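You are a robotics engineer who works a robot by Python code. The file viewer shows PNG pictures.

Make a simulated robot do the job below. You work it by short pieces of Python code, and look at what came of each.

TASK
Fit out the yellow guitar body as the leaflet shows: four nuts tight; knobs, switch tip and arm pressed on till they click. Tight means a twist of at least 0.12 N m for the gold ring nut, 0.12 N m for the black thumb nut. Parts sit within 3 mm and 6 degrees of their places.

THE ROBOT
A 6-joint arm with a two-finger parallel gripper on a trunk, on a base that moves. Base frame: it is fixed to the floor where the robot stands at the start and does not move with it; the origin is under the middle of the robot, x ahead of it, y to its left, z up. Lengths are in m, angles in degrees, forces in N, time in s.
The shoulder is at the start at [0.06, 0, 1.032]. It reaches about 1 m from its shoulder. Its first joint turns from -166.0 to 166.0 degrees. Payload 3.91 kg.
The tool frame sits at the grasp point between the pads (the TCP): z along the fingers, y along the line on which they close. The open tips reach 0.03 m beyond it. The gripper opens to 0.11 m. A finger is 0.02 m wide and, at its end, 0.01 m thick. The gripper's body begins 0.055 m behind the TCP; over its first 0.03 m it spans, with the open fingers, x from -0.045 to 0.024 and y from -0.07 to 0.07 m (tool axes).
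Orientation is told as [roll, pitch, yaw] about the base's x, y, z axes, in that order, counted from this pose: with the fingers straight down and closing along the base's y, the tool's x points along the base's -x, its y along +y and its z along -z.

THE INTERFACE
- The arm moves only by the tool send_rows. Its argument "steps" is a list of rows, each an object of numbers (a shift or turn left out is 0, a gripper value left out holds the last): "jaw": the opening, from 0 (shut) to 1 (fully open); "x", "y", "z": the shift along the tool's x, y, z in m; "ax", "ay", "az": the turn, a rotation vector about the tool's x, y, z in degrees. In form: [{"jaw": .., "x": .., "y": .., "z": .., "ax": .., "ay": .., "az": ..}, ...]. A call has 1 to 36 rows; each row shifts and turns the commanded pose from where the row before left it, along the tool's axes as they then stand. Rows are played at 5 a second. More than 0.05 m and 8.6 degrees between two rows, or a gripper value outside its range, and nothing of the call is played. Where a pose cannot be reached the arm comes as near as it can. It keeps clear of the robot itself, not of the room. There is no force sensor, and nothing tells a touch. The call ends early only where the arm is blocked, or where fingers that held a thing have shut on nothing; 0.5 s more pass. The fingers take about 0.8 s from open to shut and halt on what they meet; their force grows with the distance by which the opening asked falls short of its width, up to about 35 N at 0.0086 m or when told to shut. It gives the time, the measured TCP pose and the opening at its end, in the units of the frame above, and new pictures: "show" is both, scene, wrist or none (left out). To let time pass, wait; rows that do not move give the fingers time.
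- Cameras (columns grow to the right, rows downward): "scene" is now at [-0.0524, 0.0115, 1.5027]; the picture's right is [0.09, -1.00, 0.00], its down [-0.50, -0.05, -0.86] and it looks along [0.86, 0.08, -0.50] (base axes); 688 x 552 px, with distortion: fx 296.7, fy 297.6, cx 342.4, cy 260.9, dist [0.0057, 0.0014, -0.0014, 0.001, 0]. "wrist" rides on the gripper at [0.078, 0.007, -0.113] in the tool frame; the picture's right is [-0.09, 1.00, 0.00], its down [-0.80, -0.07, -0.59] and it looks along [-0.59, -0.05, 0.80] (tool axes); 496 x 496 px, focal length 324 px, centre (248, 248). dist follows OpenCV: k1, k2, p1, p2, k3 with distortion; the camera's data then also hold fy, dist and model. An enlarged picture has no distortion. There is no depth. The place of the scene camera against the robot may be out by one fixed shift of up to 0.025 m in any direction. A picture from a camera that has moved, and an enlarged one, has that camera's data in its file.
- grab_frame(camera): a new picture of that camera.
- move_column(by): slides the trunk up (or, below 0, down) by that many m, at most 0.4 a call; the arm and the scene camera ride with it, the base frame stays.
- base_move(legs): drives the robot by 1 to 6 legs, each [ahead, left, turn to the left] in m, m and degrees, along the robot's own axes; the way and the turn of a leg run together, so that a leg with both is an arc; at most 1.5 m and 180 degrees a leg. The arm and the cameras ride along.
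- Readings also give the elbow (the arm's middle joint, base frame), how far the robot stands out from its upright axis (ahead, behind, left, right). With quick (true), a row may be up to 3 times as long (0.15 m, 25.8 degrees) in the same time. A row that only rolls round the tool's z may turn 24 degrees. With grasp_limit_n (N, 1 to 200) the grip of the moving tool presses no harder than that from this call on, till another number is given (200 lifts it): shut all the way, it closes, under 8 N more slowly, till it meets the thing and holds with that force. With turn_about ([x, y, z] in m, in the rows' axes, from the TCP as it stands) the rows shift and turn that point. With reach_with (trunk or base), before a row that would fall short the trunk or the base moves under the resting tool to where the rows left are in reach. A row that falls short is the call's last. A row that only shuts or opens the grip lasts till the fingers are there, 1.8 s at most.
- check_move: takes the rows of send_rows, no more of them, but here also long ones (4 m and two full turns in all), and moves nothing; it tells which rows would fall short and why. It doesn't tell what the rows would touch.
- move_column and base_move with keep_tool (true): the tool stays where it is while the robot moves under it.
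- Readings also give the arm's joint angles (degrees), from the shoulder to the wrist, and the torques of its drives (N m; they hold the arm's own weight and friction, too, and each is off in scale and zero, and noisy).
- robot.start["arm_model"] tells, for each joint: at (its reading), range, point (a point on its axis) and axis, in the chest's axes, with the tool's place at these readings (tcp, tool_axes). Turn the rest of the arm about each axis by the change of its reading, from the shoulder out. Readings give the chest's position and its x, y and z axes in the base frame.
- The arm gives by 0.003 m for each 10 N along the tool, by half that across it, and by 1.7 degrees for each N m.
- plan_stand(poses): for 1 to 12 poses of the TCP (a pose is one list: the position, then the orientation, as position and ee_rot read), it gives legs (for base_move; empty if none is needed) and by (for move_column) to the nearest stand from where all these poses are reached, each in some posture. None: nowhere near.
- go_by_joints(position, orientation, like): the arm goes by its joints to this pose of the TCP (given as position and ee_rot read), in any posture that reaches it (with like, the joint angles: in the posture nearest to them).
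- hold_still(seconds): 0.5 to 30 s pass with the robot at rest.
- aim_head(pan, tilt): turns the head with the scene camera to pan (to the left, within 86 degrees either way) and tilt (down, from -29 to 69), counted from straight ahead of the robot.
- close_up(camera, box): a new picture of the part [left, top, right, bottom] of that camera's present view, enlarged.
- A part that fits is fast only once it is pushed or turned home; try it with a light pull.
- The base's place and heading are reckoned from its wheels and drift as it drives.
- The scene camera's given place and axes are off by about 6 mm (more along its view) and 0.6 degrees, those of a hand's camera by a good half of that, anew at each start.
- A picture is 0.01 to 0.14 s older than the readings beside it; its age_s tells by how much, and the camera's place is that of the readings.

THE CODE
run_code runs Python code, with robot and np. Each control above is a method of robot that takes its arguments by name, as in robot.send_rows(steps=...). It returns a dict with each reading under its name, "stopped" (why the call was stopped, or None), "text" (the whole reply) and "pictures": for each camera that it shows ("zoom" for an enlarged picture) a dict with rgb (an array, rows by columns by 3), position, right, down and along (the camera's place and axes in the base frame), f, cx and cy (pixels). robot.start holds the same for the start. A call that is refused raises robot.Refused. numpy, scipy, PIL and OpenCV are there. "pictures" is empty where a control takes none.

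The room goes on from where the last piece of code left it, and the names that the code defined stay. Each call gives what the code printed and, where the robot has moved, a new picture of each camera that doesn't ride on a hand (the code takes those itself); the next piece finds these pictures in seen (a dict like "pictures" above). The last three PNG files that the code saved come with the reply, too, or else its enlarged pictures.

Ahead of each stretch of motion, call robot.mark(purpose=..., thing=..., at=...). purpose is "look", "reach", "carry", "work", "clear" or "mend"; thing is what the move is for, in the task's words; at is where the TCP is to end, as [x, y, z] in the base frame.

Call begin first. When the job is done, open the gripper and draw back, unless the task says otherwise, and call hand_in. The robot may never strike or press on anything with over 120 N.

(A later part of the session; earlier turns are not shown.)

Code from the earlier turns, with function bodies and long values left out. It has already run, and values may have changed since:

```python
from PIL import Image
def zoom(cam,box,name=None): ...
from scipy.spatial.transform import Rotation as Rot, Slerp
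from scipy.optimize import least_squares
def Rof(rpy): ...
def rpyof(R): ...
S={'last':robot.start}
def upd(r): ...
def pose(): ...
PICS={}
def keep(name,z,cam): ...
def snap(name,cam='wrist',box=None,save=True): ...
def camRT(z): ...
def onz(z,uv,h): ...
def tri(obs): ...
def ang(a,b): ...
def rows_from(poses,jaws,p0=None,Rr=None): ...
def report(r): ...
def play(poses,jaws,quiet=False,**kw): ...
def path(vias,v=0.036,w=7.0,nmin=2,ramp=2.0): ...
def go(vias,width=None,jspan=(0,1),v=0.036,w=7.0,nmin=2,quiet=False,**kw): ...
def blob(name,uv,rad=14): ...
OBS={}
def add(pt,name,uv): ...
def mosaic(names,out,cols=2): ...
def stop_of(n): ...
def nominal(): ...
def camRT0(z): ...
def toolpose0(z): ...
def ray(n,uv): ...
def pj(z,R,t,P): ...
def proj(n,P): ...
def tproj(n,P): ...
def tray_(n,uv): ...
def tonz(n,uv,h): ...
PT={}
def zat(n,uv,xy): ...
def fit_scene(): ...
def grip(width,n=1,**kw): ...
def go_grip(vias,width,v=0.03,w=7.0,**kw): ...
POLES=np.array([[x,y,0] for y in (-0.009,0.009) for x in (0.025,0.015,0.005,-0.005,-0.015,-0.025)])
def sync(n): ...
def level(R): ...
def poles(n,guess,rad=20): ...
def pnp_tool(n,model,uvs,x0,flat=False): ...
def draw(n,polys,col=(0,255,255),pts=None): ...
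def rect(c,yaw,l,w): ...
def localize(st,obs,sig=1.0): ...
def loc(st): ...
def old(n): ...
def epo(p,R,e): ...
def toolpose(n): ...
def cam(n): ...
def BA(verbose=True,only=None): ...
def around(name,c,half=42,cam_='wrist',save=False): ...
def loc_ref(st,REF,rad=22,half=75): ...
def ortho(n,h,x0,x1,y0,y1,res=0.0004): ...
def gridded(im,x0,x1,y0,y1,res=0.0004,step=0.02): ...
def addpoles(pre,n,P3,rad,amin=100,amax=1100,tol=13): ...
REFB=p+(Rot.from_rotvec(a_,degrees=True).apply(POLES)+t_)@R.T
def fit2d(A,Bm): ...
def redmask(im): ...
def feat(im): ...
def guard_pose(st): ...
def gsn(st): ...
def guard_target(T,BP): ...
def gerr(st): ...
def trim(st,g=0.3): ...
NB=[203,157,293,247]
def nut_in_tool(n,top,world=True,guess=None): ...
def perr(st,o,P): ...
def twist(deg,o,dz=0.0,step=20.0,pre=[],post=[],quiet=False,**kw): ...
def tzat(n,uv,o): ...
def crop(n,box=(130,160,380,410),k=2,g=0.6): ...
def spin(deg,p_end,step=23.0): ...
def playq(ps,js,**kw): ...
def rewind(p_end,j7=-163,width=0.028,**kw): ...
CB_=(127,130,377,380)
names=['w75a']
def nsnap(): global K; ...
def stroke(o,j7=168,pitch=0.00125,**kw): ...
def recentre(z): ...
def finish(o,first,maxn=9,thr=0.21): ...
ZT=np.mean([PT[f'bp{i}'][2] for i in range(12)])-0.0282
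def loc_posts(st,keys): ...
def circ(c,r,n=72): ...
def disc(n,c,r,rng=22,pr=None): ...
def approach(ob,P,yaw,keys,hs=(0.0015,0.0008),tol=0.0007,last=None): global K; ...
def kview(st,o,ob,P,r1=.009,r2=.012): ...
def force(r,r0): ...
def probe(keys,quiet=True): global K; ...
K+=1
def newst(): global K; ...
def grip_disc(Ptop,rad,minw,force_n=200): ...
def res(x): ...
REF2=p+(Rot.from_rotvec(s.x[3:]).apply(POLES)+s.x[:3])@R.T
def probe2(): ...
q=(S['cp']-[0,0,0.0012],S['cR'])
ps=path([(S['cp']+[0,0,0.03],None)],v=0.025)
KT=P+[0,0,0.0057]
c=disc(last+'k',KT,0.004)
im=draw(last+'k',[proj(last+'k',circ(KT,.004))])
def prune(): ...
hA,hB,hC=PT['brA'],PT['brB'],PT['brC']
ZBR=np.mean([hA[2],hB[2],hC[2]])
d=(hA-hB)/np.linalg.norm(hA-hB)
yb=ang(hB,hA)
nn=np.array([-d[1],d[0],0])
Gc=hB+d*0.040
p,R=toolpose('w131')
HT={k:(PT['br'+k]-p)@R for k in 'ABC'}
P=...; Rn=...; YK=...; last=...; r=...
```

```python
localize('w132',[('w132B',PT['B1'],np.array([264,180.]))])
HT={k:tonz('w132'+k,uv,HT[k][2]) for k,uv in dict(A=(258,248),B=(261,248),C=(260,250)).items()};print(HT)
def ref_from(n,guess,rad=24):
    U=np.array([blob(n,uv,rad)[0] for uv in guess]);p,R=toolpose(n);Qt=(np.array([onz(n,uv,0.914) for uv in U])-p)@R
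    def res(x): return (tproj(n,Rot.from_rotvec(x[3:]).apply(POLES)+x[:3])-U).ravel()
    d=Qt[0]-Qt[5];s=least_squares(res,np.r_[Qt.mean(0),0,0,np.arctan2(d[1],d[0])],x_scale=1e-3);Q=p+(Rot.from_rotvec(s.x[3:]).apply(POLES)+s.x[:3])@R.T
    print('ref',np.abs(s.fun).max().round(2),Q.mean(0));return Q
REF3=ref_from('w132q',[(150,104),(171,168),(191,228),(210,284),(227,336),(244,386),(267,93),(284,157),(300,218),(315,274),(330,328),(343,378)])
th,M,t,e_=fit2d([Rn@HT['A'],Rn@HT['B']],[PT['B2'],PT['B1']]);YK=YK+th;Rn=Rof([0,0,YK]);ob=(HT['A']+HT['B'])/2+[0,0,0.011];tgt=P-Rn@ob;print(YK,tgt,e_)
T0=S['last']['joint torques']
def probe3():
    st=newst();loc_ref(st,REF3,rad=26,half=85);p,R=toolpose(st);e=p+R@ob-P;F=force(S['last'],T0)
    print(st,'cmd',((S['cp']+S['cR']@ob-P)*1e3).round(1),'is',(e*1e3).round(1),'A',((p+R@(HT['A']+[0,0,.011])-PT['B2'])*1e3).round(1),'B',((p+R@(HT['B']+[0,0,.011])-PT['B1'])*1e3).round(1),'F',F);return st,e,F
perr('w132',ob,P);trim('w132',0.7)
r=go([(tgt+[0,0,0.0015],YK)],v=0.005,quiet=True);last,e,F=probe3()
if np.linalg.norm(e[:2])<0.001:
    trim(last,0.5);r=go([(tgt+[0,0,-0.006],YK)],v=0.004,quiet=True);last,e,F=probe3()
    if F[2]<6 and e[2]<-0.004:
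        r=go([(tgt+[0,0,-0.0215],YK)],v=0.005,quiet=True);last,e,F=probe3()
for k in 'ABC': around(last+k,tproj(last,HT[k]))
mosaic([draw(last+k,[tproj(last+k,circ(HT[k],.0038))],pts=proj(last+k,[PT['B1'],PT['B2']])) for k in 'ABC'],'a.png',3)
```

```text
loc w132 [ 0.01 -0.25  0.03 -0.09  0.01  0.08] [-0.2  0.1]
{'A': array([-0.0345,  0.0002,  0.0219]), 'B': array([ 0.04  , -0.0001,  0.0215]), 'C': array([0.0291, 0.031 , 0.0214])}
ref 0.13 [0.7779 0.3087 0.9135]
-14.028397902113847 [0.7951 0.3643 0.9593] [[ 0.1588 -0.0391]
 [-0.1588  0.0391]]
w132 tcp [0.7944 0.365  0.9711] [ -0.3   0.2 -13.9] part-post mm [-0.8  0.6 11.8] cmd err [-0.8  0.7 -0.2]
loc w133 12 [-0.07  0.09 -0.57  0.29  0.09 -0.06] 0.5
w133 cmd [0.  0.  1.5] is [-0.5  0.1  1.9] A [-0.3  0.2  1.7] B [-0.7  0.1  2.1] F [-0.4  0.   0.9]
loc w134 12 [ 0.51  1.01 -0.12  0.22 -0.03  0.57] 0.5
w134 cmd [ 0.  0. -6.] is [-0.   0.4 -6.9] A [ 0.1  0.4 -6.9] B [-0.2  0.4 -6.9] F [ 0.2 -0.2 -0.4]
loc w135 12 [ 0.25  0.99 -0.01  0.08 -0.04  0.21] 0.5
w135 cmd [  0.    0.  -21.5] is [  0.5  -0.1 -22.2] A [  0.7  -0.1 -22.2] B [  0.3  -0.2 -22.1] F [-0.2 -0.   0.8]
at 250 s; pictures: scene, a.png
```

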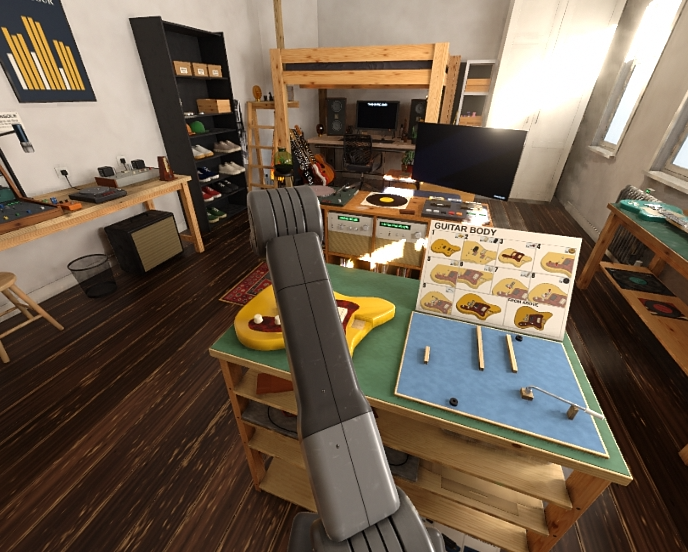

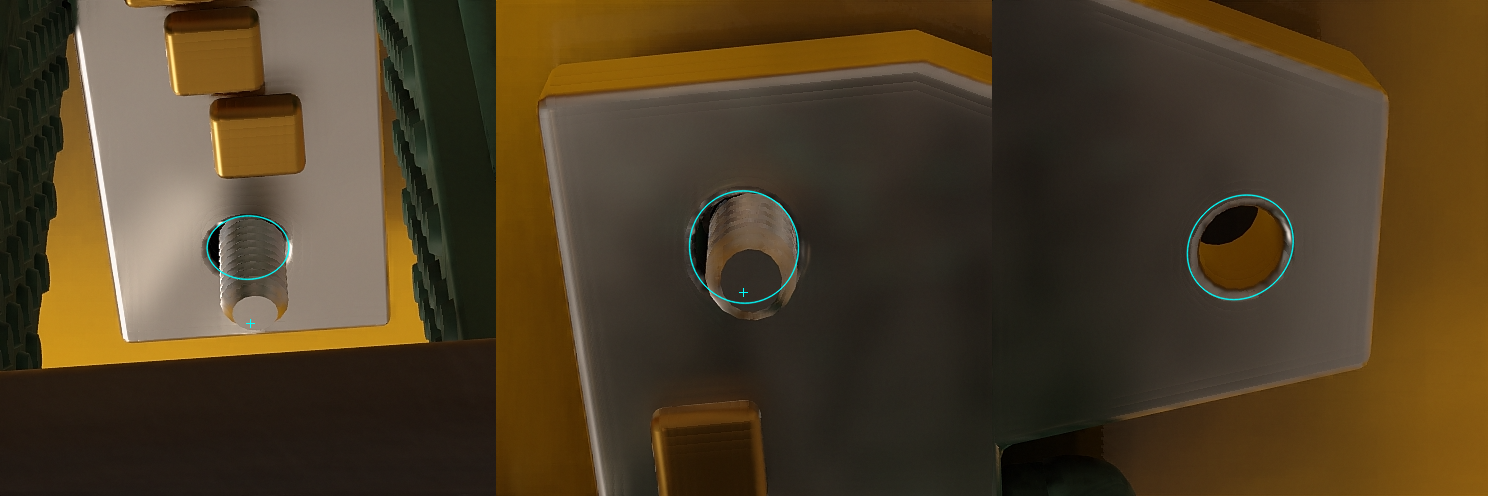

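```python
robot.mark(purpose='clear',thing='bridge',at=[float(tgt[0]),float(tgt[1]),0.975])
q=(S['cp']-[0,0,0.0006],S['cR']);ps=path([(S['cp']+[0,0,0.036],None)],v=0.025)
r=play([q,q]+ps,[None,0.034/0.11]+[None]*len(ps))
last=newst();loc_posts(last,('B1','B2'));trim(last,0.3);print(last)
u_=(PT['B2']-PT['B1']);u_[2]=0;u_/=np.linalg.norm(u_);v_=np.array([-u_[1],u_[0],0])
PT['HC']=PT['B1']+0.01085*u_+0.031*v_-[0,0,0.0115];around(last+'C',proj(last,PT['HC']))
LF={k:tri([('s7leaf',a),('s17leaf2',b)])[0] for k,a,b in []}
snap(last.replace('w','s')+'L','scene',[405,205,595,357],save=False)
mosaic([last,draw(last+'C',[proj(last+'C',circ(PT['HC'],.0035))])],'a.png');Image.fromarray(PICS[last.replace('w','s')+'L']['rgb']).save('b.png')
for k,a,b in[('tr',(518,219),(581,238)),('br',(502,308),(563,341))]:
    PICS['s136']=snap('s136','scene',save=False);print(k,tri([('s0',a),('s136',b)]))
TN2=onz('w130n',(259.5,276),PT['tn1'][2]);print(TN2,PT['tn1'])
```

```text
t 252.0 pos [0.7953, 0.3633, 0.9741] rot [0.3, -0.2, -14.0] grip 0.0344 err mm [ 0.2 -1.   0.3] stopped None
   q [-27.6, 52.8, 0.0, 53.9, 0.1, 72.9, 41.5] tau [0.36, -34.29, 0.24, -9.05, -0.72, 0.07, 0.0]
B1 [5.2 0. ] 14.2
B2 [ 3. -2.] 18.9
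loc w136 [-0.16 -0.33  0.3  -0.17 -0.11  0.33] [-0.5 -0.4  0.4  0.7]
w136
tr (array([ 0.9123, -0.4741,  1.124 ]), array([0., 0.]))
br (array([ 0.7506, -0.4299,  0.8742]), array([0.0009, 0.0009]))
[ 0.751  -0.3063  0.8784] [ 0.525  -0.0712  0.8784]
at 252 s; pictures: scene, a.png, b.png
```

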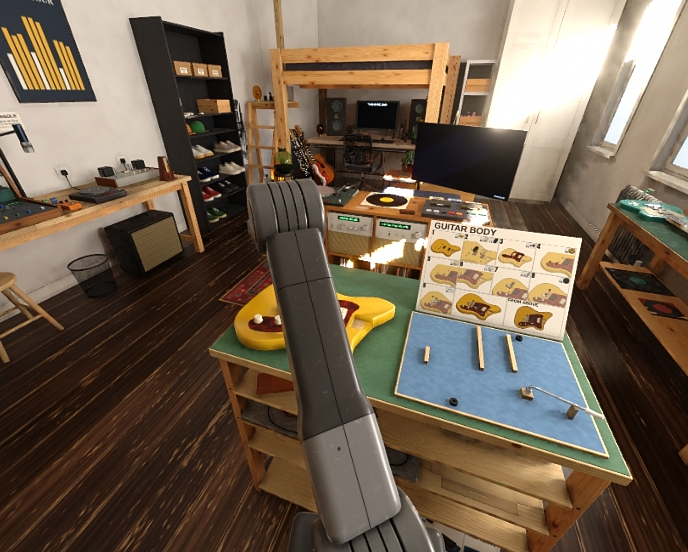

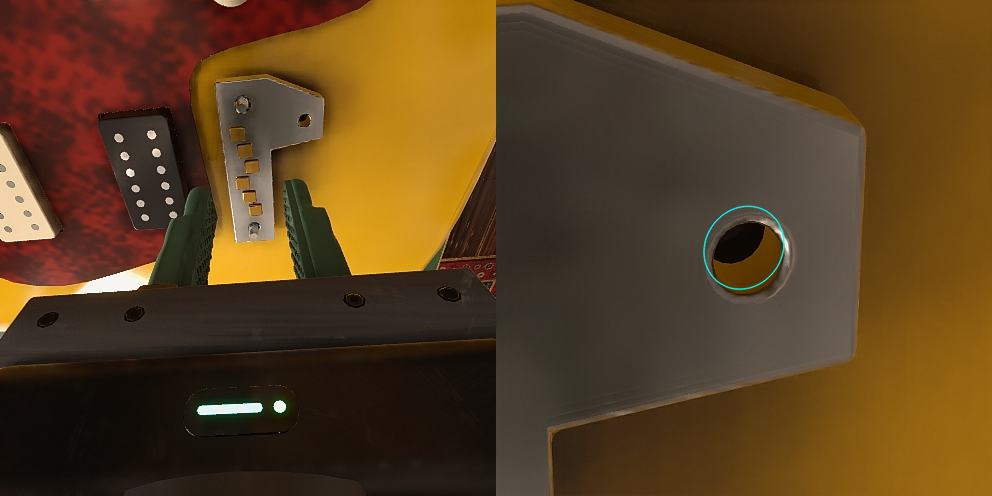

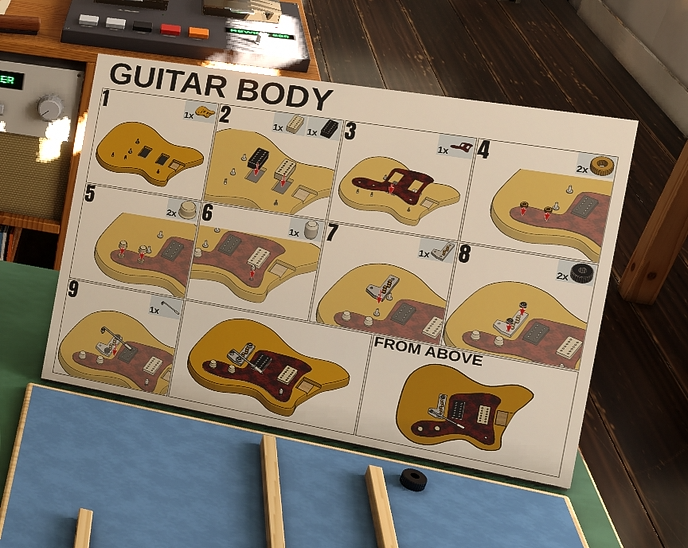

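```python
add('HC','w136C',(254,255))
print('saddle',tri([('w130A',(264,141)),('w119A',(372,264)),('w131A',(253,143))]),PT['brA'],tri([('w130B',(229,417)),('w111b',(115,370)),('w71c',(124,186))]),PT['brB'])
N=PT['tn1'].copy()
robot.mark(purpose='reach',thing='black thumb nut',at=[float(N[0]),float(N[1]),0.902])
r=go([((0.74,0.275,0.99),8),((N[0]+0.015,N[1]+0.025,0.972),93),((N[0],N[1],0.935),100)],v=0.042,w=8.2,width=0.031)
last=newst();snap(last,save=False);around(last+'a',proj(last,N));print(last)
def bright(im,g=0.55): return (255*((PICS[im]['rgb'] if isinstance(im,str) else im)/255.)**g).astype(np.uint8)
mosaic([draw(bright(last+'a'),[proj(last+'a',circ(N,.0033)),proj(last+'a',circ(N-[0,0,.001],.0095))])],'a.png',1);snap('s137body','scene',[255,280,335,344])
```

```text
saddle (array([ 0.6794, -0.3607,  0.8816]), array([0.0001, 0.0001, 0.0001])) [ 0.6911 -0.3689  0.8792] (array([ 0.6355, -0.3445,  0.8819]), array([0.0002, 0.0002, 0.0001])) [ 0.6251 -0.3344  0.8794]
t 256.3 pos [0.526, -0.0716, 0.9322] rot [-0.1, 0.1, 100.0] grip 0.0315 err mm [ 1.  -0.4 -2.8] stopped None
   q [20.4, 28.9, 0.0, 107.2, 0.1, 43.8, -120.4] tau [0.16, -19.31, 0.19, -5.87, -0.57, -0.01, 0.03]
w137
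at 256 s; pictures: scene, a.png, s137body.png
```

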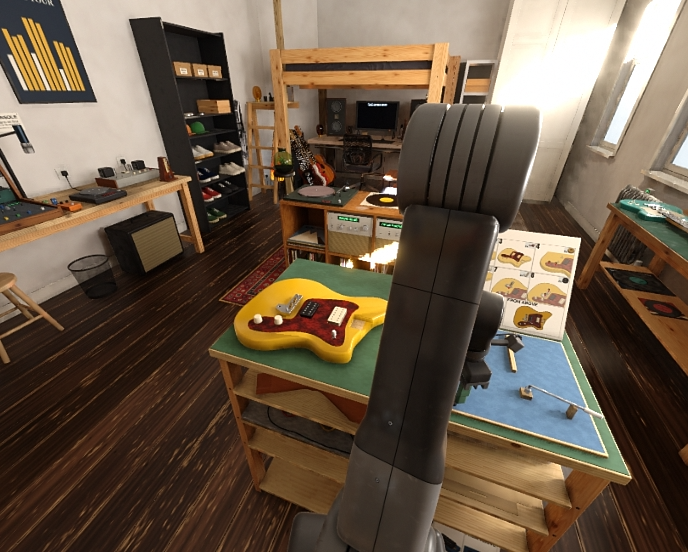

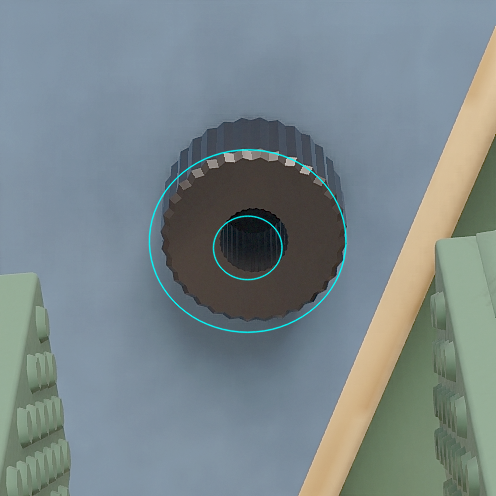

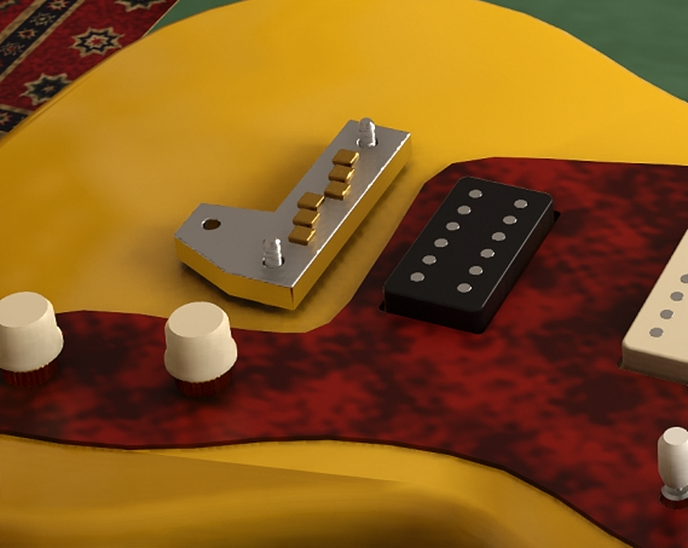

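```python
add('tn1','w137a',(253.5,239.5));ZN=ZT+0.0091;N=onz('w137a',(253.5,239.5),ZN);p,R=toolpose('w137');print(N,zat('w137a',(249,118),N+R[:,0]*0.0088))
trim('w137',0.6)
r=go([((N[0],N[1],ZN+0.0238),100)],v=0.016)
last=newst();snap(last+'a','wrist',NB,save=False);print(last)
mosaic([draw(bright(last+'a'),[proj(last+'a',circ(N,.0033)),proj(last+'a',circ(N-[0,0,.001],.009))])],'a.png',1)
```

```text
[ 0.5245 -0.0719  0.8779] [ 0.5257 -0.0806  0.8693]
t 257.3 pos [0.5273, -0.0719, 0.9005] rot [-0.1, 0.0, 100.0] grip 0.0315 err mm [ 2.8 -0.  -1.2] stopped None
   q [20.3, 33.1, 0.0, 108.5, 0.1, 38.4, -120.4] tau [-0.03, -21.3, 0.21, -5.0, -0.52, -0.06, 0.04]
w138
at 257 s; pictures: scene, a.png
```

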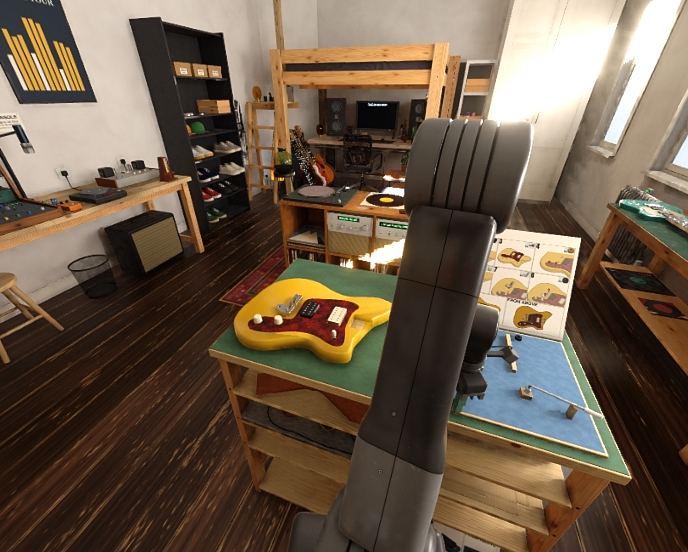

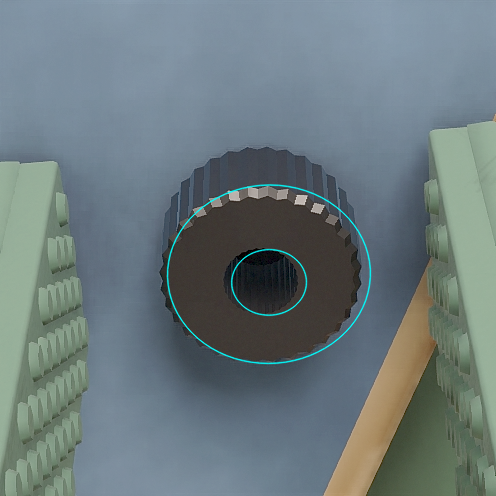

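```python
r=grip(0.0,grasp_limit_n=24);st=newst();snap(st+'a','wrist',NB,save=False)
if r['grip_width']>0.014:
    zt=(toolpose(st+'a')[0][2]+toolpose('w138a')[0][2])/2-ZN;o=tonz('w138a',(261,282),zt);o[1]=0;print(o)
    P=PT['B2'];robot.mark(purpose='carry',thing='black thumb nut',at=[float(P[0]),float(P[1]),0.95])
    YK=192;Rn=Rof([0,0,YK]);ob=o+[0,0,0.009];tgt=P-Rn@ob
    r=go([(S['cp']+[0.003,0.004,0.05],102),((0.60,0.04,0.99),125),(tgt+[-0.025,-0.035,0.032],YK-7),(tgt+[0,0,0.023],YK)],w=8.2,v=0.04)
    last=newst();snap(last,save=False);snap(last+'a','wrist',NB,save=False);around(last+'p',proj(last,P));print(last);perr(last,ob,P)
    mosaic([last,draw(bright(last+'a'),[tproj(last+'a',circ(o,.0033))]),draw(last+'p',[proj(last+'p',circ(P,.002))])],'a.png',3)
```

```text
t 258.7 pos [0.5271, -0.0716, 0.9007] rot [0.0, 0.0, 100.0] grip 0.0167 err mm [ 2.6  0.3 -1. ] stopped None
   q [20.4, 33.1, 0.0, 108.4, 0.2, 38.5, -120.5] tau [0.9, -20.06, 0.16, -4.66, -0.47, 0.11, -0.01]
[0.0002 0.     0.0224]
t 263.2 pos [0.828, 0.3572, 0.9831] rot [-0.1, -0.1, -167.9] grip 0.0167 err mm [-0.3  1.   2.2] stopped None
   q [-25.9, 56.2, 0.0, 45.7, 0.1, 78.0, -166.2] tau [0.74, -36.57, 0.33, -9.29, -0.78, -0.05, -0.03]
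w140
w140 tcp [0.8278 0.3569 0.9826] [  -0.1   -0.1 -168. ] part-post mm [-0.6  0.8 24.7] cmd err [-0.5  0.7  1.7]
at 263 s; pictures: scene, a.png
```

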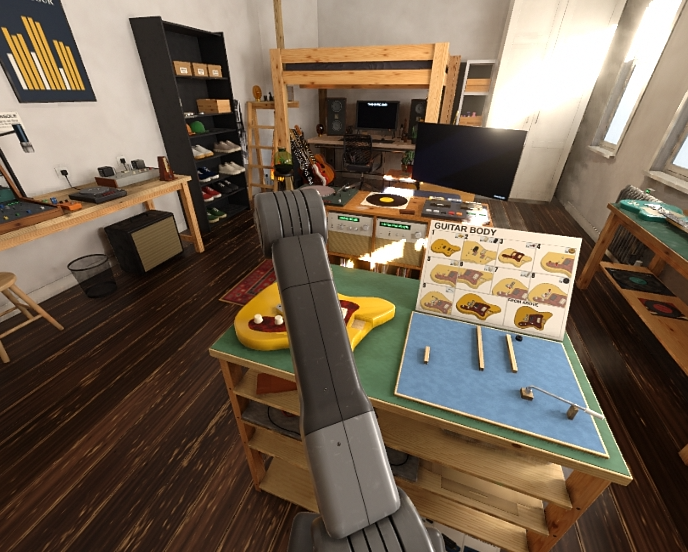

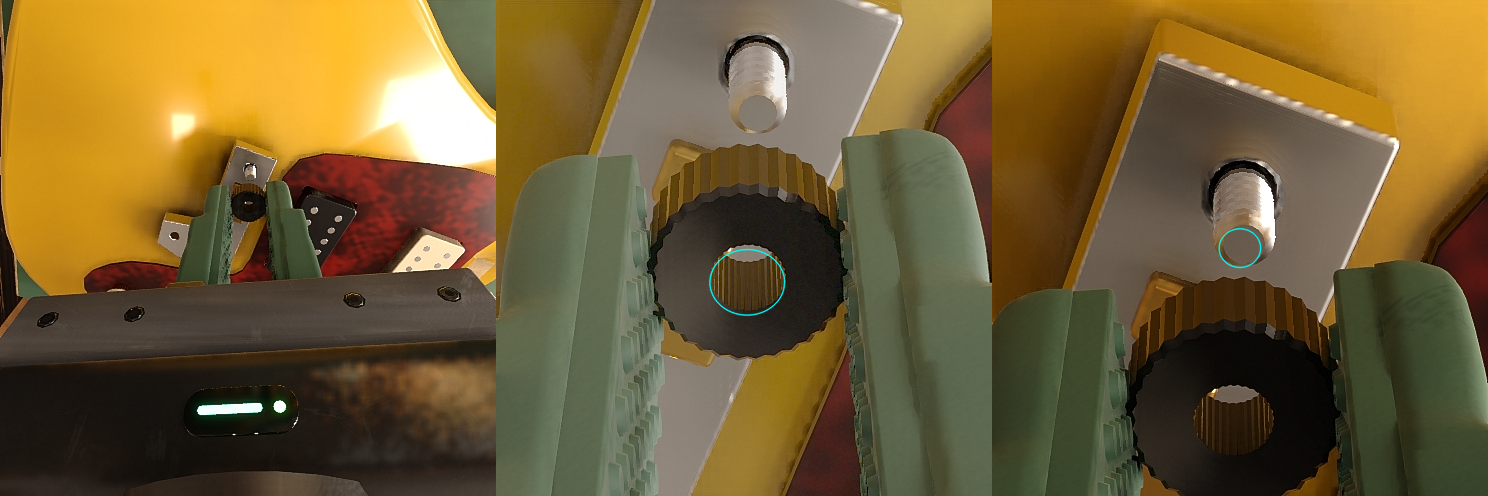

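```python
add('B2','w140p',(253,245));loc('w140');o=tonz('w140a',(252,277.5),o[2]);ob=o+[0,0,0.009];tgt=P-Rn@ob;perr('w140',ob,P)
around('w140C',(175,236));around('w140q',(325,222),50)
REF4=[]
for X in REF3:
    uv=proj('w140q',X)
    try:
        c,a=blob('w140q',uv,22)
        if 350<a<800 and np.linalg.norm(c-uv)<12 and PICS['w140q']['rgb'][int(c[1]),int(c[0])].astype(int)@[1,-1,0]>-5: REF4.append(onz('w140q',c,X[2]));print((c-uv).round(1),a)
    except Exception: pass
REF4=np.array(REF4);T0=S['last']['joint torques']
def probe4():
    st=newst();loc_ref(st,REF4,rad=24,half=55);p,R=toolpose(st);e=p+R@ob-P;F=force(S['last'],T0)
    print(st,'cmd',((S['cp']+S['cR']@ob-P)*1e3).round(1),'is',(e*1e3).round(1),'F',F);snap(st+'a','wrist',NB,save=False);names.append(st+'a');return st,e,F
names=[];trim('w140',0.7)
r=go([(tgt+[0,0,0.0015],YK)],v=0.006,quiet=True);last,e,F=probe4()
if np.linalg.norm(e[:2])<0.0011:
    trim(last,0.6);r=go([(tgt+[0,0,-0.004],YK)],v=0.003,quiet=True);last,e,F=probe4()
mosaic([draw(bright(n),[proj(n,circ(P-[0,0,.0115],.0037))]) for n in names],'a.png',2)
```

```text
loc w140 [-0.31  0.41  0.11  0.19  0.14  0.  ] [-0.4  0.2]
w140 tcp [0.8274 0.3573 0.9827] [  -0.1   -0.1 -168. ] part-post mm [-0.3  1.2 24.8] cmd err [-0.8  1.1  1.8]
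[ 5.6 -2. ] 718
[ 5.7 -2.3] 778
loc w141 2 [ 0.91 -0.23 -0.36  0.07 -0.31  0.36] 0.3
w141 cmd [0.  0.  1.5] is [ 1.  -0.2  1.4] F [-0.1 -0.2  0.1]
loc w142 2 [ 0.02  0.04 -0.02  0.02 -0.01 -0.02] 0.2
w142 cmd [ 0.  0. -4.] is [-0.7 -0.7 -4.7] F [ 0.2 -0.2  0.7]
at 266 s; pictures: scene, a.png
```

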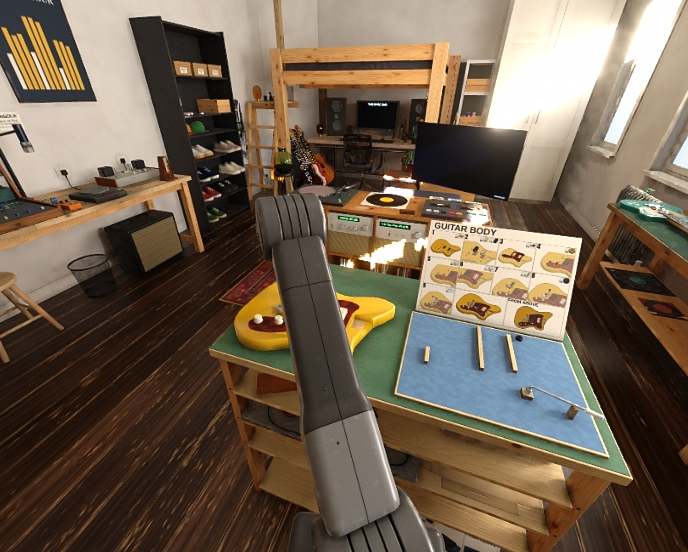

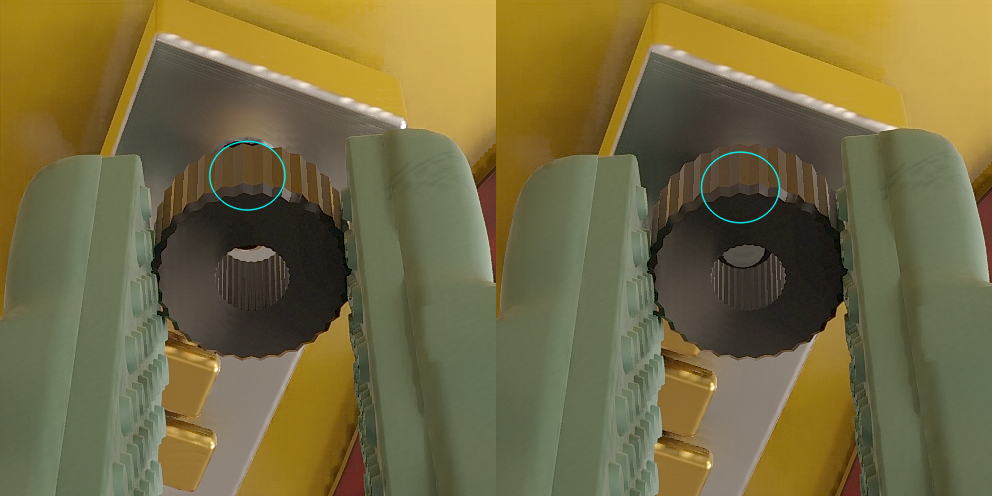

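```python
trim(last,0.6);r=go([(tgt+[0,0,-0.009],YK)],v=0.0025,quiet=True);last,e,F=probe4();report(r)
mosaic([bright(crop(n,CB_,g=1)) for n in names[-2:]],'a.png',2)
```

```text
loc w143 2 [-0.43 -0.13  0.39 -0.2   0.24 -0.12] 0.3
w143 cmd [ 0.  0. -9.] is [ 0.4  0.1 -6.4] F [0.1 0.3 4.8]
t 266.6 pos [0.8289, 0.3568, 0.9509] rot [0.1, 0.3, -167.9] grip 0.016 err mm [1.2 0.6 2. ] stopped None
   q [-25.8, 58.0, 0.0, 47.7, -0.1, 74.0, -166.2] tau [0.35, -32.35, 0.26, -7.57, -0.6, 0.02, 0.07]
at 267 s; pictures: scene, a.png
```

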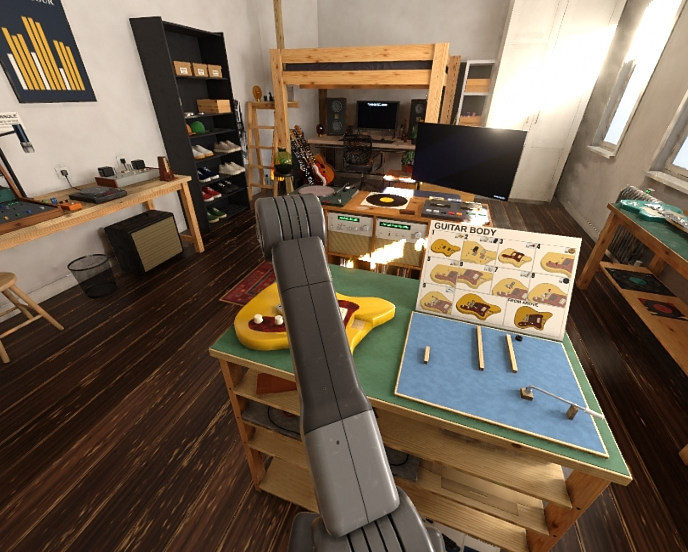

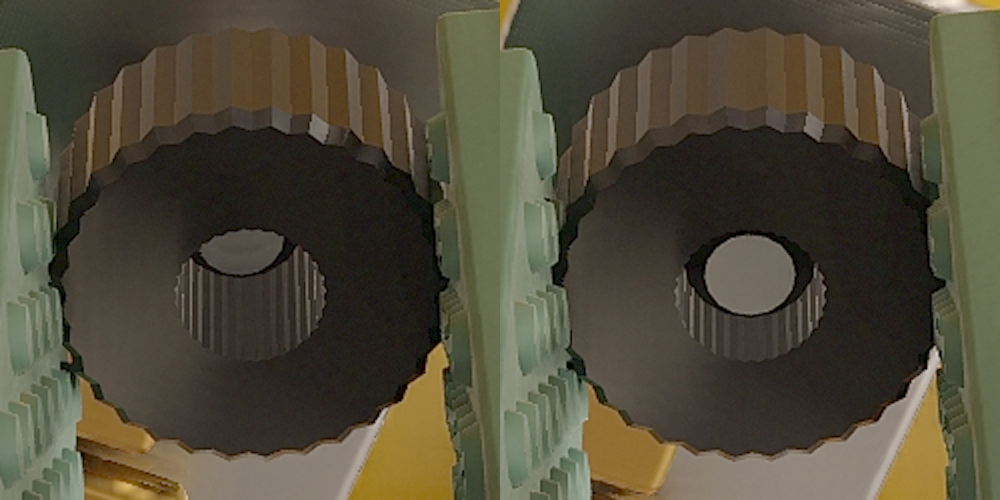

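```python
robot.mark(purpose='work',thing='black thumb nut',at=[float(P[0]),float(P[1]),0.949])
r=stroke([o[0],0],pitch=0.0);nsnap()
p,R=toolpose(names[-1]);print(p,force(r,T0))
if not r['stopped']:
    c=S['cp']+S['cR']@np.array([o[0],0,0]);c+=0.5*(p-S['cp'])
    r=rewind([c[0],c[1],0.9502],j7=-167,width=0.026);nsnap()
    if 0.014<r['grip_width']<0.019:
        r=stroke([0.0001,0],pitch=0.0011);nsnap();print(force(r,T0))
mosaic([bright(crop(n,CB_,g=1)) for n in names[-4:]],'a.png',2)
```

```text
t 270.2 pos [0.8277, 0.3561, 0.9503] rot [0.2, 0.1, -142.5] grip 0.0158 err mm [-0.2  0.2  1.4] stopped None
   q [-25.8, 58.1, 0.0, 47.6, 0.0, 74.2, 168.5] tau [0.92, -34.09, 0.3, -8.47, -0.62, 0.01, 0.01]
[0.8278 0.3558 0.9506] [0.1 0.3 3.1]
t 275.6 pos [0.8277, 0.3561, 0.95] rot [-0.1, 0.2, -167.0] grip 0.0171 err mm [-0.7 -0.2 -0.2] stopped None
   q [-25.8, 58.0, 0.0, 47.7, 0.0, 74.0, -167.3] tau [0.71, -36.44, 0.26, -9.22, -0.81, -0.04, -0.01]
t 279.5 pos [0.8281, 0.356, 0.9494] rot [0.1, 0.2, -142.1] grip 0.0171 err mm [-0.3 -0.2  0.2] stopped None
   q [-25.9, 58.0, 0.0, 47.9, -0.2, 73.7, 168.1] tau [0.51, -36.08, 0.29, -8.75, -0.86, 0.11, 0.05]
[0.5 0.5 0.1]
at 279 s; pictures: scene, a.png
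```

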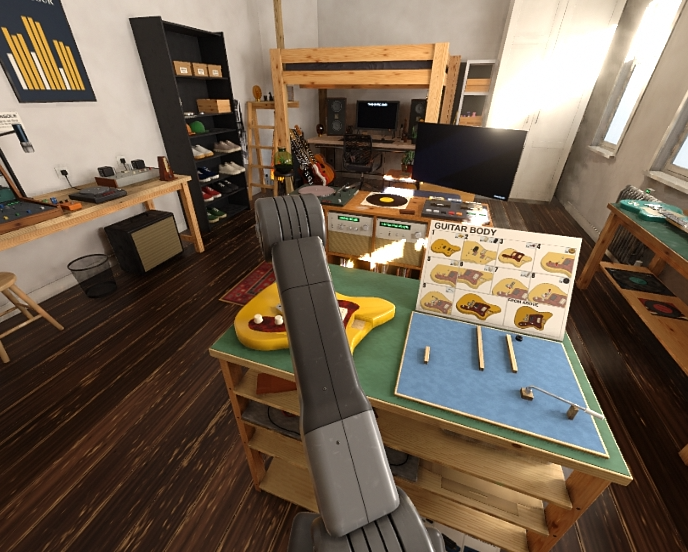

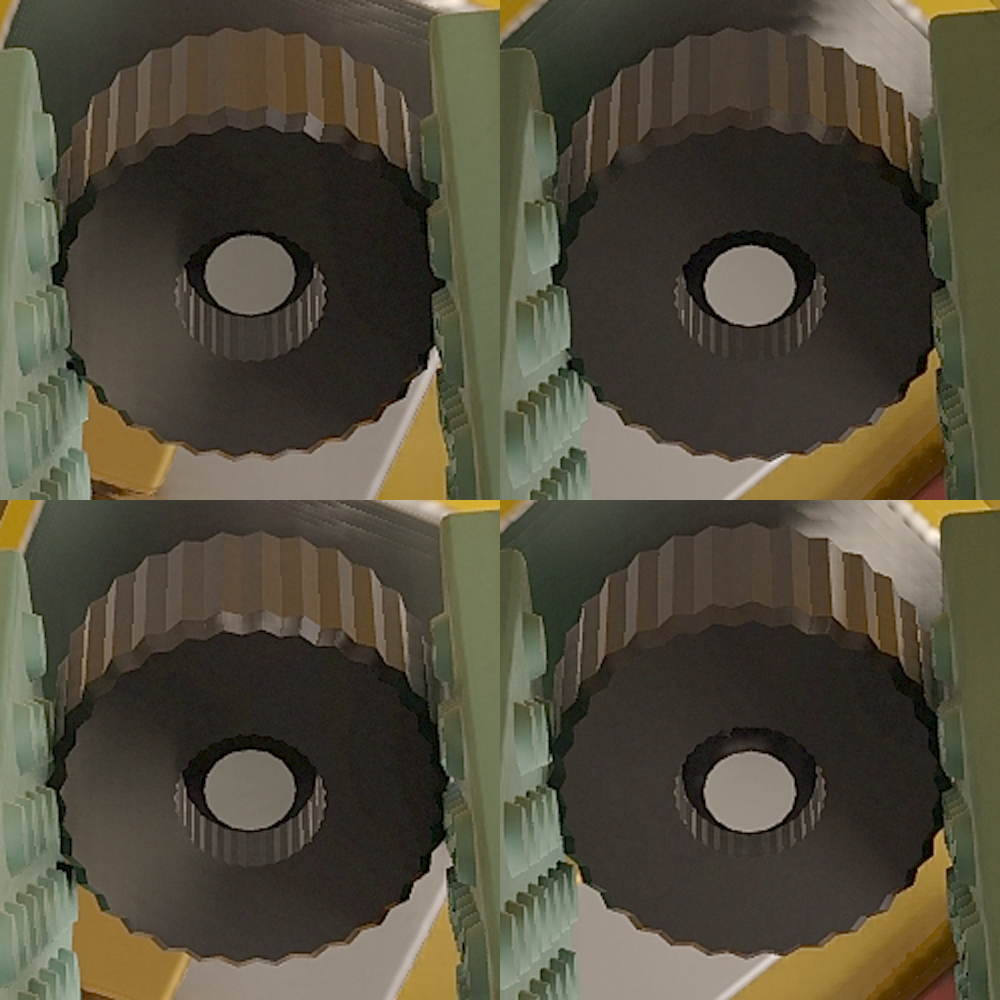

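```python
print('bridge top',zat('w140p',(253,193),P),P, tzat('w135A',(255,313),HT['A']),tzat('w135B',(255,281),HT['B']))
r=rewind(recentre(0.9494),j7=-167,width=0.026);nsnap()
if 0.014<r['grip_width']<0.019:
    r=stroke([0.0001,0],pitch=0.001);nsnap();print(force(r,T0))
mosaic([bright(crop(n,CB_,g=1)) for n in names[-2:]],'a.png',2)
```

```text
bridge top [0.8284 0.356  0.9139] [0.8284 0.3562 0.9265] [-0.0345  0.0006  0.0127] [0.04   0.0005 0.0137]
t 284.9 pos [0.8303, 0.356, 0.9497] rot [-0.2, 0.7, -167.0] grip 0.0164 err mm [ 2.1 -0.2  0.3] stopped None
   q [-25.8, 57.9, 0.0, 48.0, -0.1, 73.4, -167.2] tau [0.44, -36.45, 0.18, -7.67, -0.82, 0.65, 0.07]
t 288.5 pos [0.8288, 0.3561, 0.9495] rot [0.1, -0.1, -142.4] grip 0.0158 err mm [ 0.5 -0.   1. ] stopped None
   q [-25.8, 58.2, 0.0, 47.5, -0.1, 74.2, 168.3] tau [0.44, -33.78, 0.21, -7.4, -0.73, -0.13, 0.03]
[-0.5  0.3  4.1]
at 289 s; pictures: scene, a.png
```

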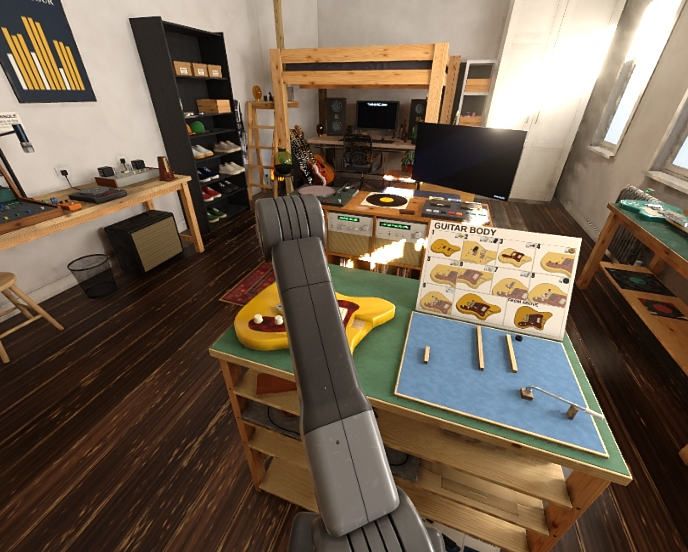

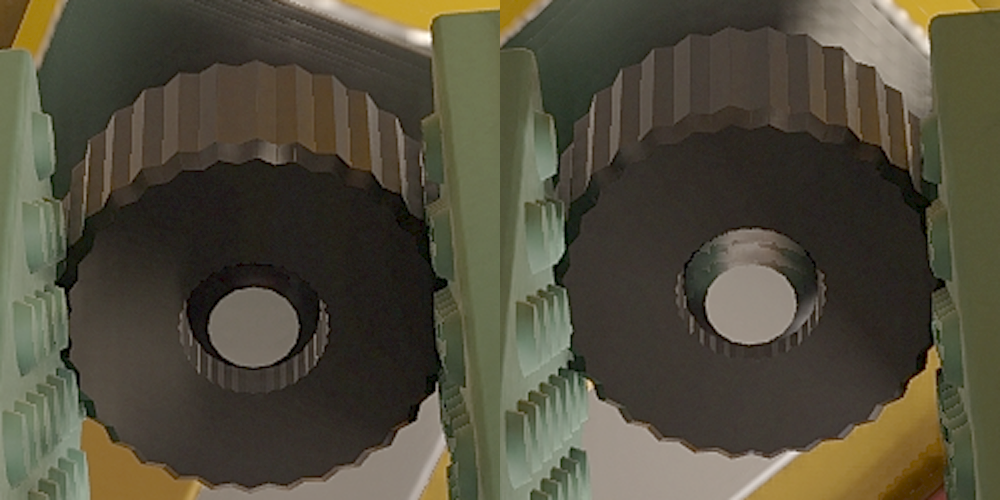

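```python
r=rewind(recentre(0.9488),j7=-167,width=0.026,grasp_limit_n=33);nsnap()
if 0.014<r['grip_width']<0.019:
    r=twist(150,[0.0001,0],dz=0.0003,step=20);nsnap();print(force(r,T0))
mosaic([bright(crop(n,CB_,g=1)) for n in names[-2:]],'a.png',2)
```

```text
t 293.0 pos [0.8286, 0.3563, 0.9469] rot [0.0, 0.2, -167.0] grip 0.0 err mm [ 0.3  0.3 -1.9] stopped None
   q [-25.8, 58.2, 0.0, 47.9, -0.1, 73.7, -167.1] tau [0.07, -37.59, 0.14, -8.83, -0.8, -0.09, 0.06]
at 293 s; pictures: scene, a.png
```

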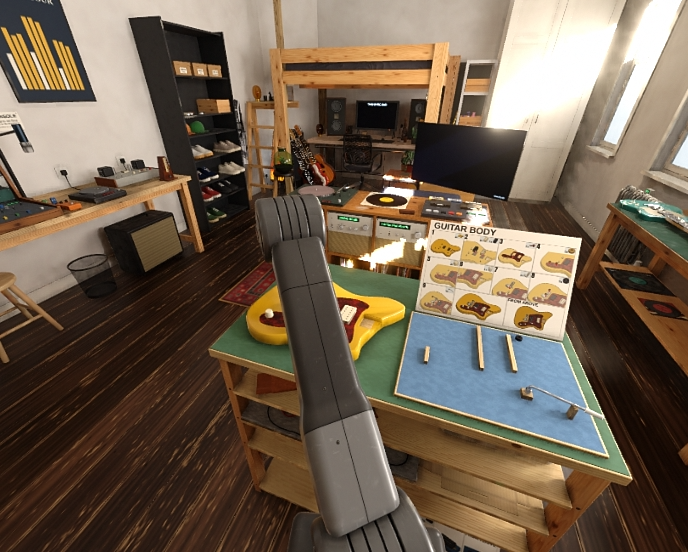

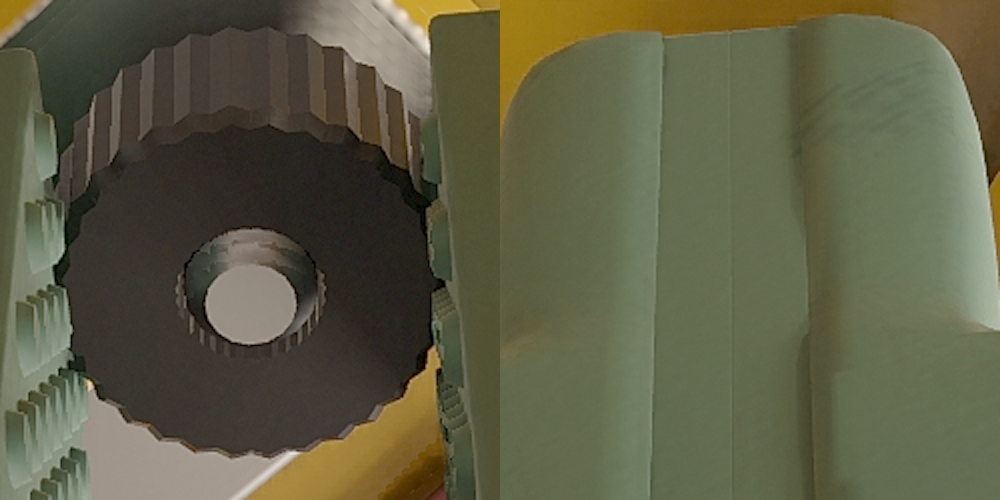

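```python
print(r['text'],names[-1],K)
last=stop_of(names[-1]);snap(last);snap('s151L','scene',[235,275,335,355],save=False);snap('s151R','scene',[320,280,420,360],save=False);mosaic(['s151L','s151R'],'a.png')
```

```text
t: 293.0
position: [0.8286, 0.3563, 0.9469]
ee_rot: [0.0, 0.2, -167.0]
grip_width: 0.0
joint angles: [-25.8, 58.2, 0.0, 47.9, -0.1, 73.7, -167.1]
joint torques: [0.07, -37.59, 0.14, -8.83, -0.8, -0.09, 0.06]
elbow: [0.4982, 0.2686, 1.3012]
joints allow a turn about the tool's z of: [340.0, 0.0]
trunk travel left (down, up): [-0.447, 0.093]
robot x, y, heading: [0.1362, 0.118, -0.4]
stands out: [0.796, 0.28, 0.344, 0.28]
chest position: [0.1352, 0.1223, 1.0317]
chest axes: [[1.0, -0.0002, -0.0017], [0.0002, 1.0, -0.001], [0.0017, 0.001, 1.0]]
head pan, tilt: [5.2, 30.1] w149a 150
at 293 s; pictures: w149.png, a.png
```

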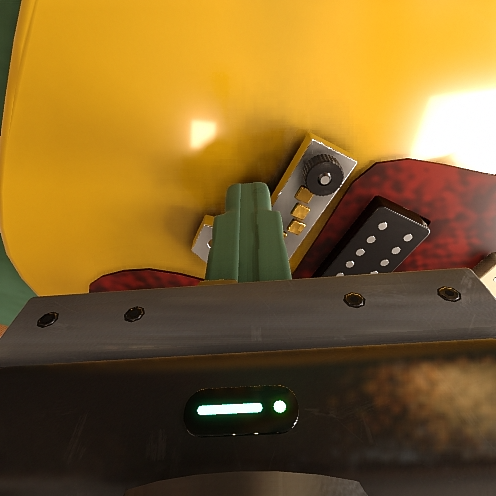

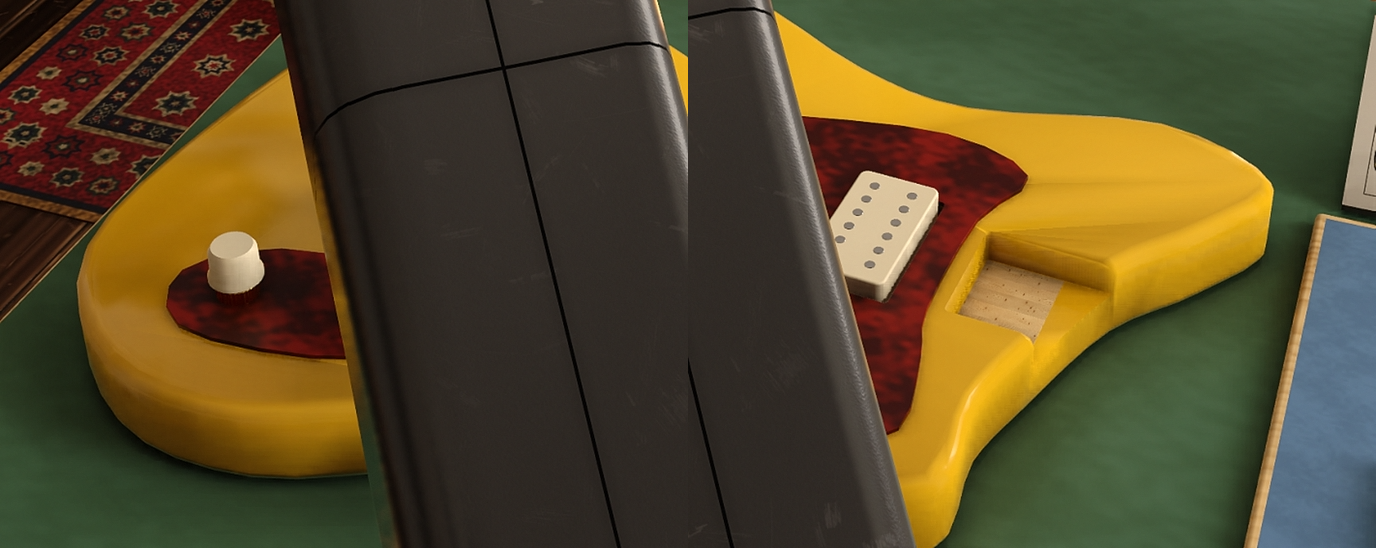

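```python
around('w149n',(324,177));around('w149q',(378,240),55)
K=152
mosaic([bright('w149n'),'w149q'],'a.png')
```

```text
at 293 s; pictures: a.png
```

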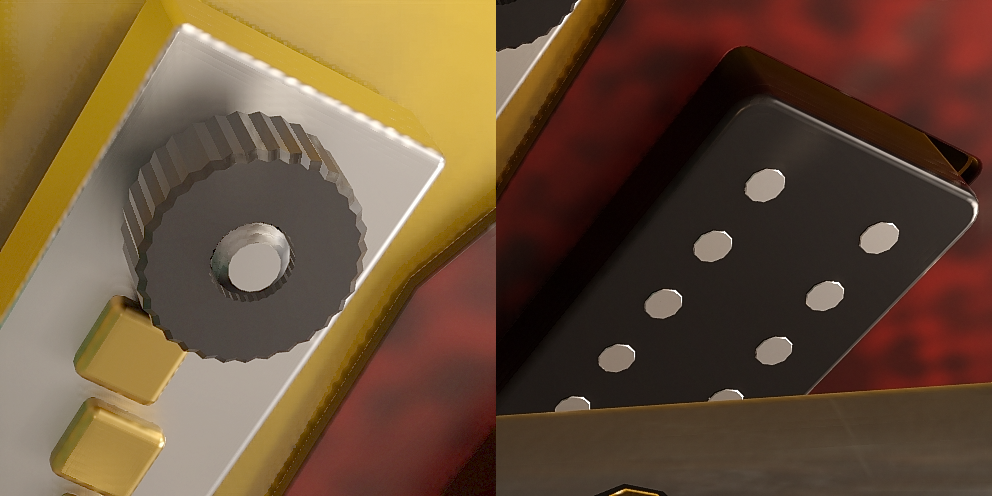

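```python
A_=[PT['B2']]*3;B_=[onz('w149n',(256,267),PT['B2'][2])]*3
for i,uv in {11:(269,185),10:(217,246),9:(167,304),8:(121,358),5:(383,238),4:(329,296),3:(278,351)}.items():
    A_.append(REF3[i]);B_.append(onz('w149q',blob('w149q',uv,28)[0],REF3[i][2]))
th,M,t,e_=fit2d(A_,B_);print(th,e_.round(1).tolist(),B_[0],B_[0]-A_[0])
k_old=onz('s111body',(196,241),0.9313);k_new=onz('s151L',(232,245),0.9313);c_old=onz('s119body',(362,198),0.9139);c_new=onz('s151R',(182,265),0.9139)
th2,M2,t2,e2=fit2d([k_old,c_old],[k_new,c_new]);print(th2,e2,M2@PT['B2'][:2]+t2)
for c in([0.79,0.30],[0.80,0.33]): print('body centre moved',np.linalg.norm(M@c+t-c))
```

```text
-4.097289504158787 [[0.0, -0.0], [0.0, -0.0], [0.0, -0.0], [0.0, 0.1], [-0.0, 0.1], [-0.0, 0.0], [-0.1, 0.0], [0.1, -0.0], [0.0, -0.0], [-0.0, -0.1]] [0.8484 0.3232 0.9265] [ 0.02  -0.033  0.   ]
-4.142380353699923 [[-0.014  0.438]
 [ 0.014 -0.438]] [0.8475 0.3234]
body centre moved 0.034166856156909405
body centre moved 0.03589287858636387
at 293 s; pictures: none, as the robot has not moved
```

```python
def mv(X):
    X=np.array(X,float).copy();X[...,:2]=X[...,:2]@M.T+t;return X
OLD={k:PT[k].copy() for k in('B1','B2','P1','P2','SW','HC','KT1')}
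for k in OLD:
    PT[k]=mv(PT[k])
    if k in OBS: OBS['o'+k]=OBS.pop(k)
REF2,REF3=mv(REF2),mv(REF3);P=PT['B2']
u_=(PT['B2']-PT['B1']);u_[2]=0;u_/=np.linalg.norm(u_);v_=np.array([-u_[1],u_[0],0]);YB=ang(PT['B1'],PT['B2']);print(YB)
for h in(0.914,0.915,0.916,0.917):
    a,b=onz('w149n',(181,28),h)-P,onz('w149n',(441,162),h)-P;print(h,round(a@u_,4),round(b@u_,4),round(a@v_,4),round(b@v_,4))
trim('w149',0.6)
robot.mark(purpose='mend',thing='black thumb nut',at=[float(P[0]),float(P[1]),0.9497])
c=S['cp'].copy();YK=187
r=go([((c[0]+0.001,c[1]-0.001,0.963),192),((P[0],P[1]+0.001,0.965),YK),((P[0],P[1],0.959),YK),((P[0],P[1],0.9499),YK)],v=0.012,width=0.027,jspan=(0.15,1))
nsnap();mosaic([bright(names[-1])],'a.png',1)
```

```text
-17.92249130322874
0.914 0.0105 0.0105 0.0111 -0.0138
0.915 0.0107 0.0107 0.0114 -0.0133
0.916 0.0109 0.0109 0.0118 -0.0128
0.917 0.0111 0.0111 0.0121 -0.0123
t 294.8 pos [0.8483, 0.3232, 0.9495] rot [0.3, -0.1, -173.1] grip 0.0269 err mm [-0.1  0.  -0.4] stopped None
   q [-22.6, 59.4, 0.0, 45.0, -0.2, 75.6, -164.2] tau [0.48, -37.42, 0.17, -8.86, -0.78, -0.08, -0.03]
at 295 s; pictures: scene, a.png
```

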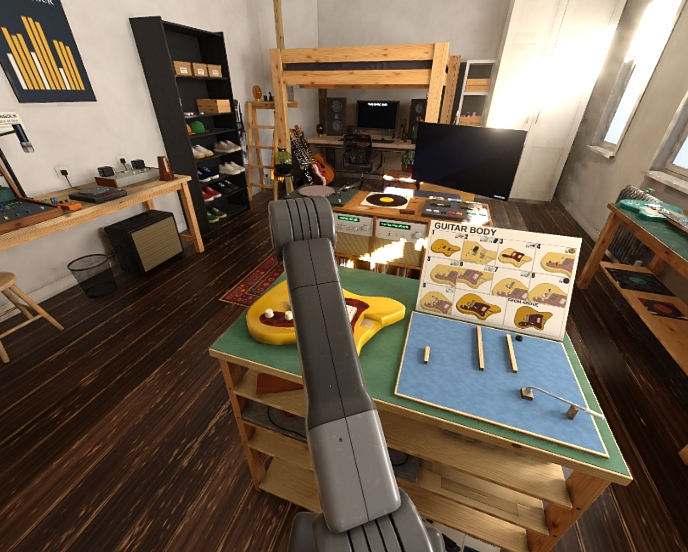

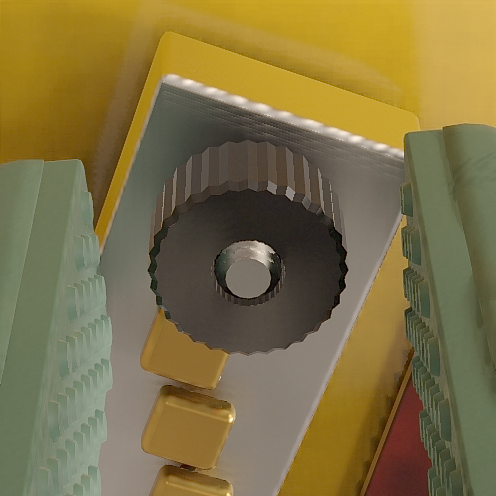

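```python
robot.mark(purpose='work',thing='black thumb nut',at=[float(P[0]),float(P[1]),0.9505])
q=(S['cp']+[0,0,0.001],S['cR']);r=play([q,q],[None,0.0],grasp_limit_n=33);nsnap();T0=r['joint torques']
if 0.014<r['grip_width']<0.019:
    r=twist(140,[0.0001,0],dz=0.0002,step=20);nsnap();print(force(r,T0))
mosaic([bright(crop(n,CB_,g=1)) for n in names[-2:]],'a.png',2)
```

```text
t 295.7 pos [0.8482, 0.3231, 0.9501] rot [0.3, -0.2, -173.2] grip 0.0167 err mm [-0.2 -0.1 -0.8] stopped None
   q [-22.7, 59.4, 0.0, 44.8, -0.1, 75.9, -164.1] tau [0.05, -36.91, 0.2, -9.53, -0.7, -0.02, 0.01]
t 297.5 pos [0.8484, 0.3235, 0.9498] rot [-0.2, -0.1, 46.9] grip 0.0163 err mm [-0.2  0.3 -0.9] stopped None
   q [-22.6, 59.3, 0.0, 45.1, 0.0, 75.4, -24.2] tau [1.2, -37.68, 0.17, -8.71, -0.85, -0.03, 0.04]
[-0.4  1.1  0.9]
at 298 s; pictures: scene, a.png
```

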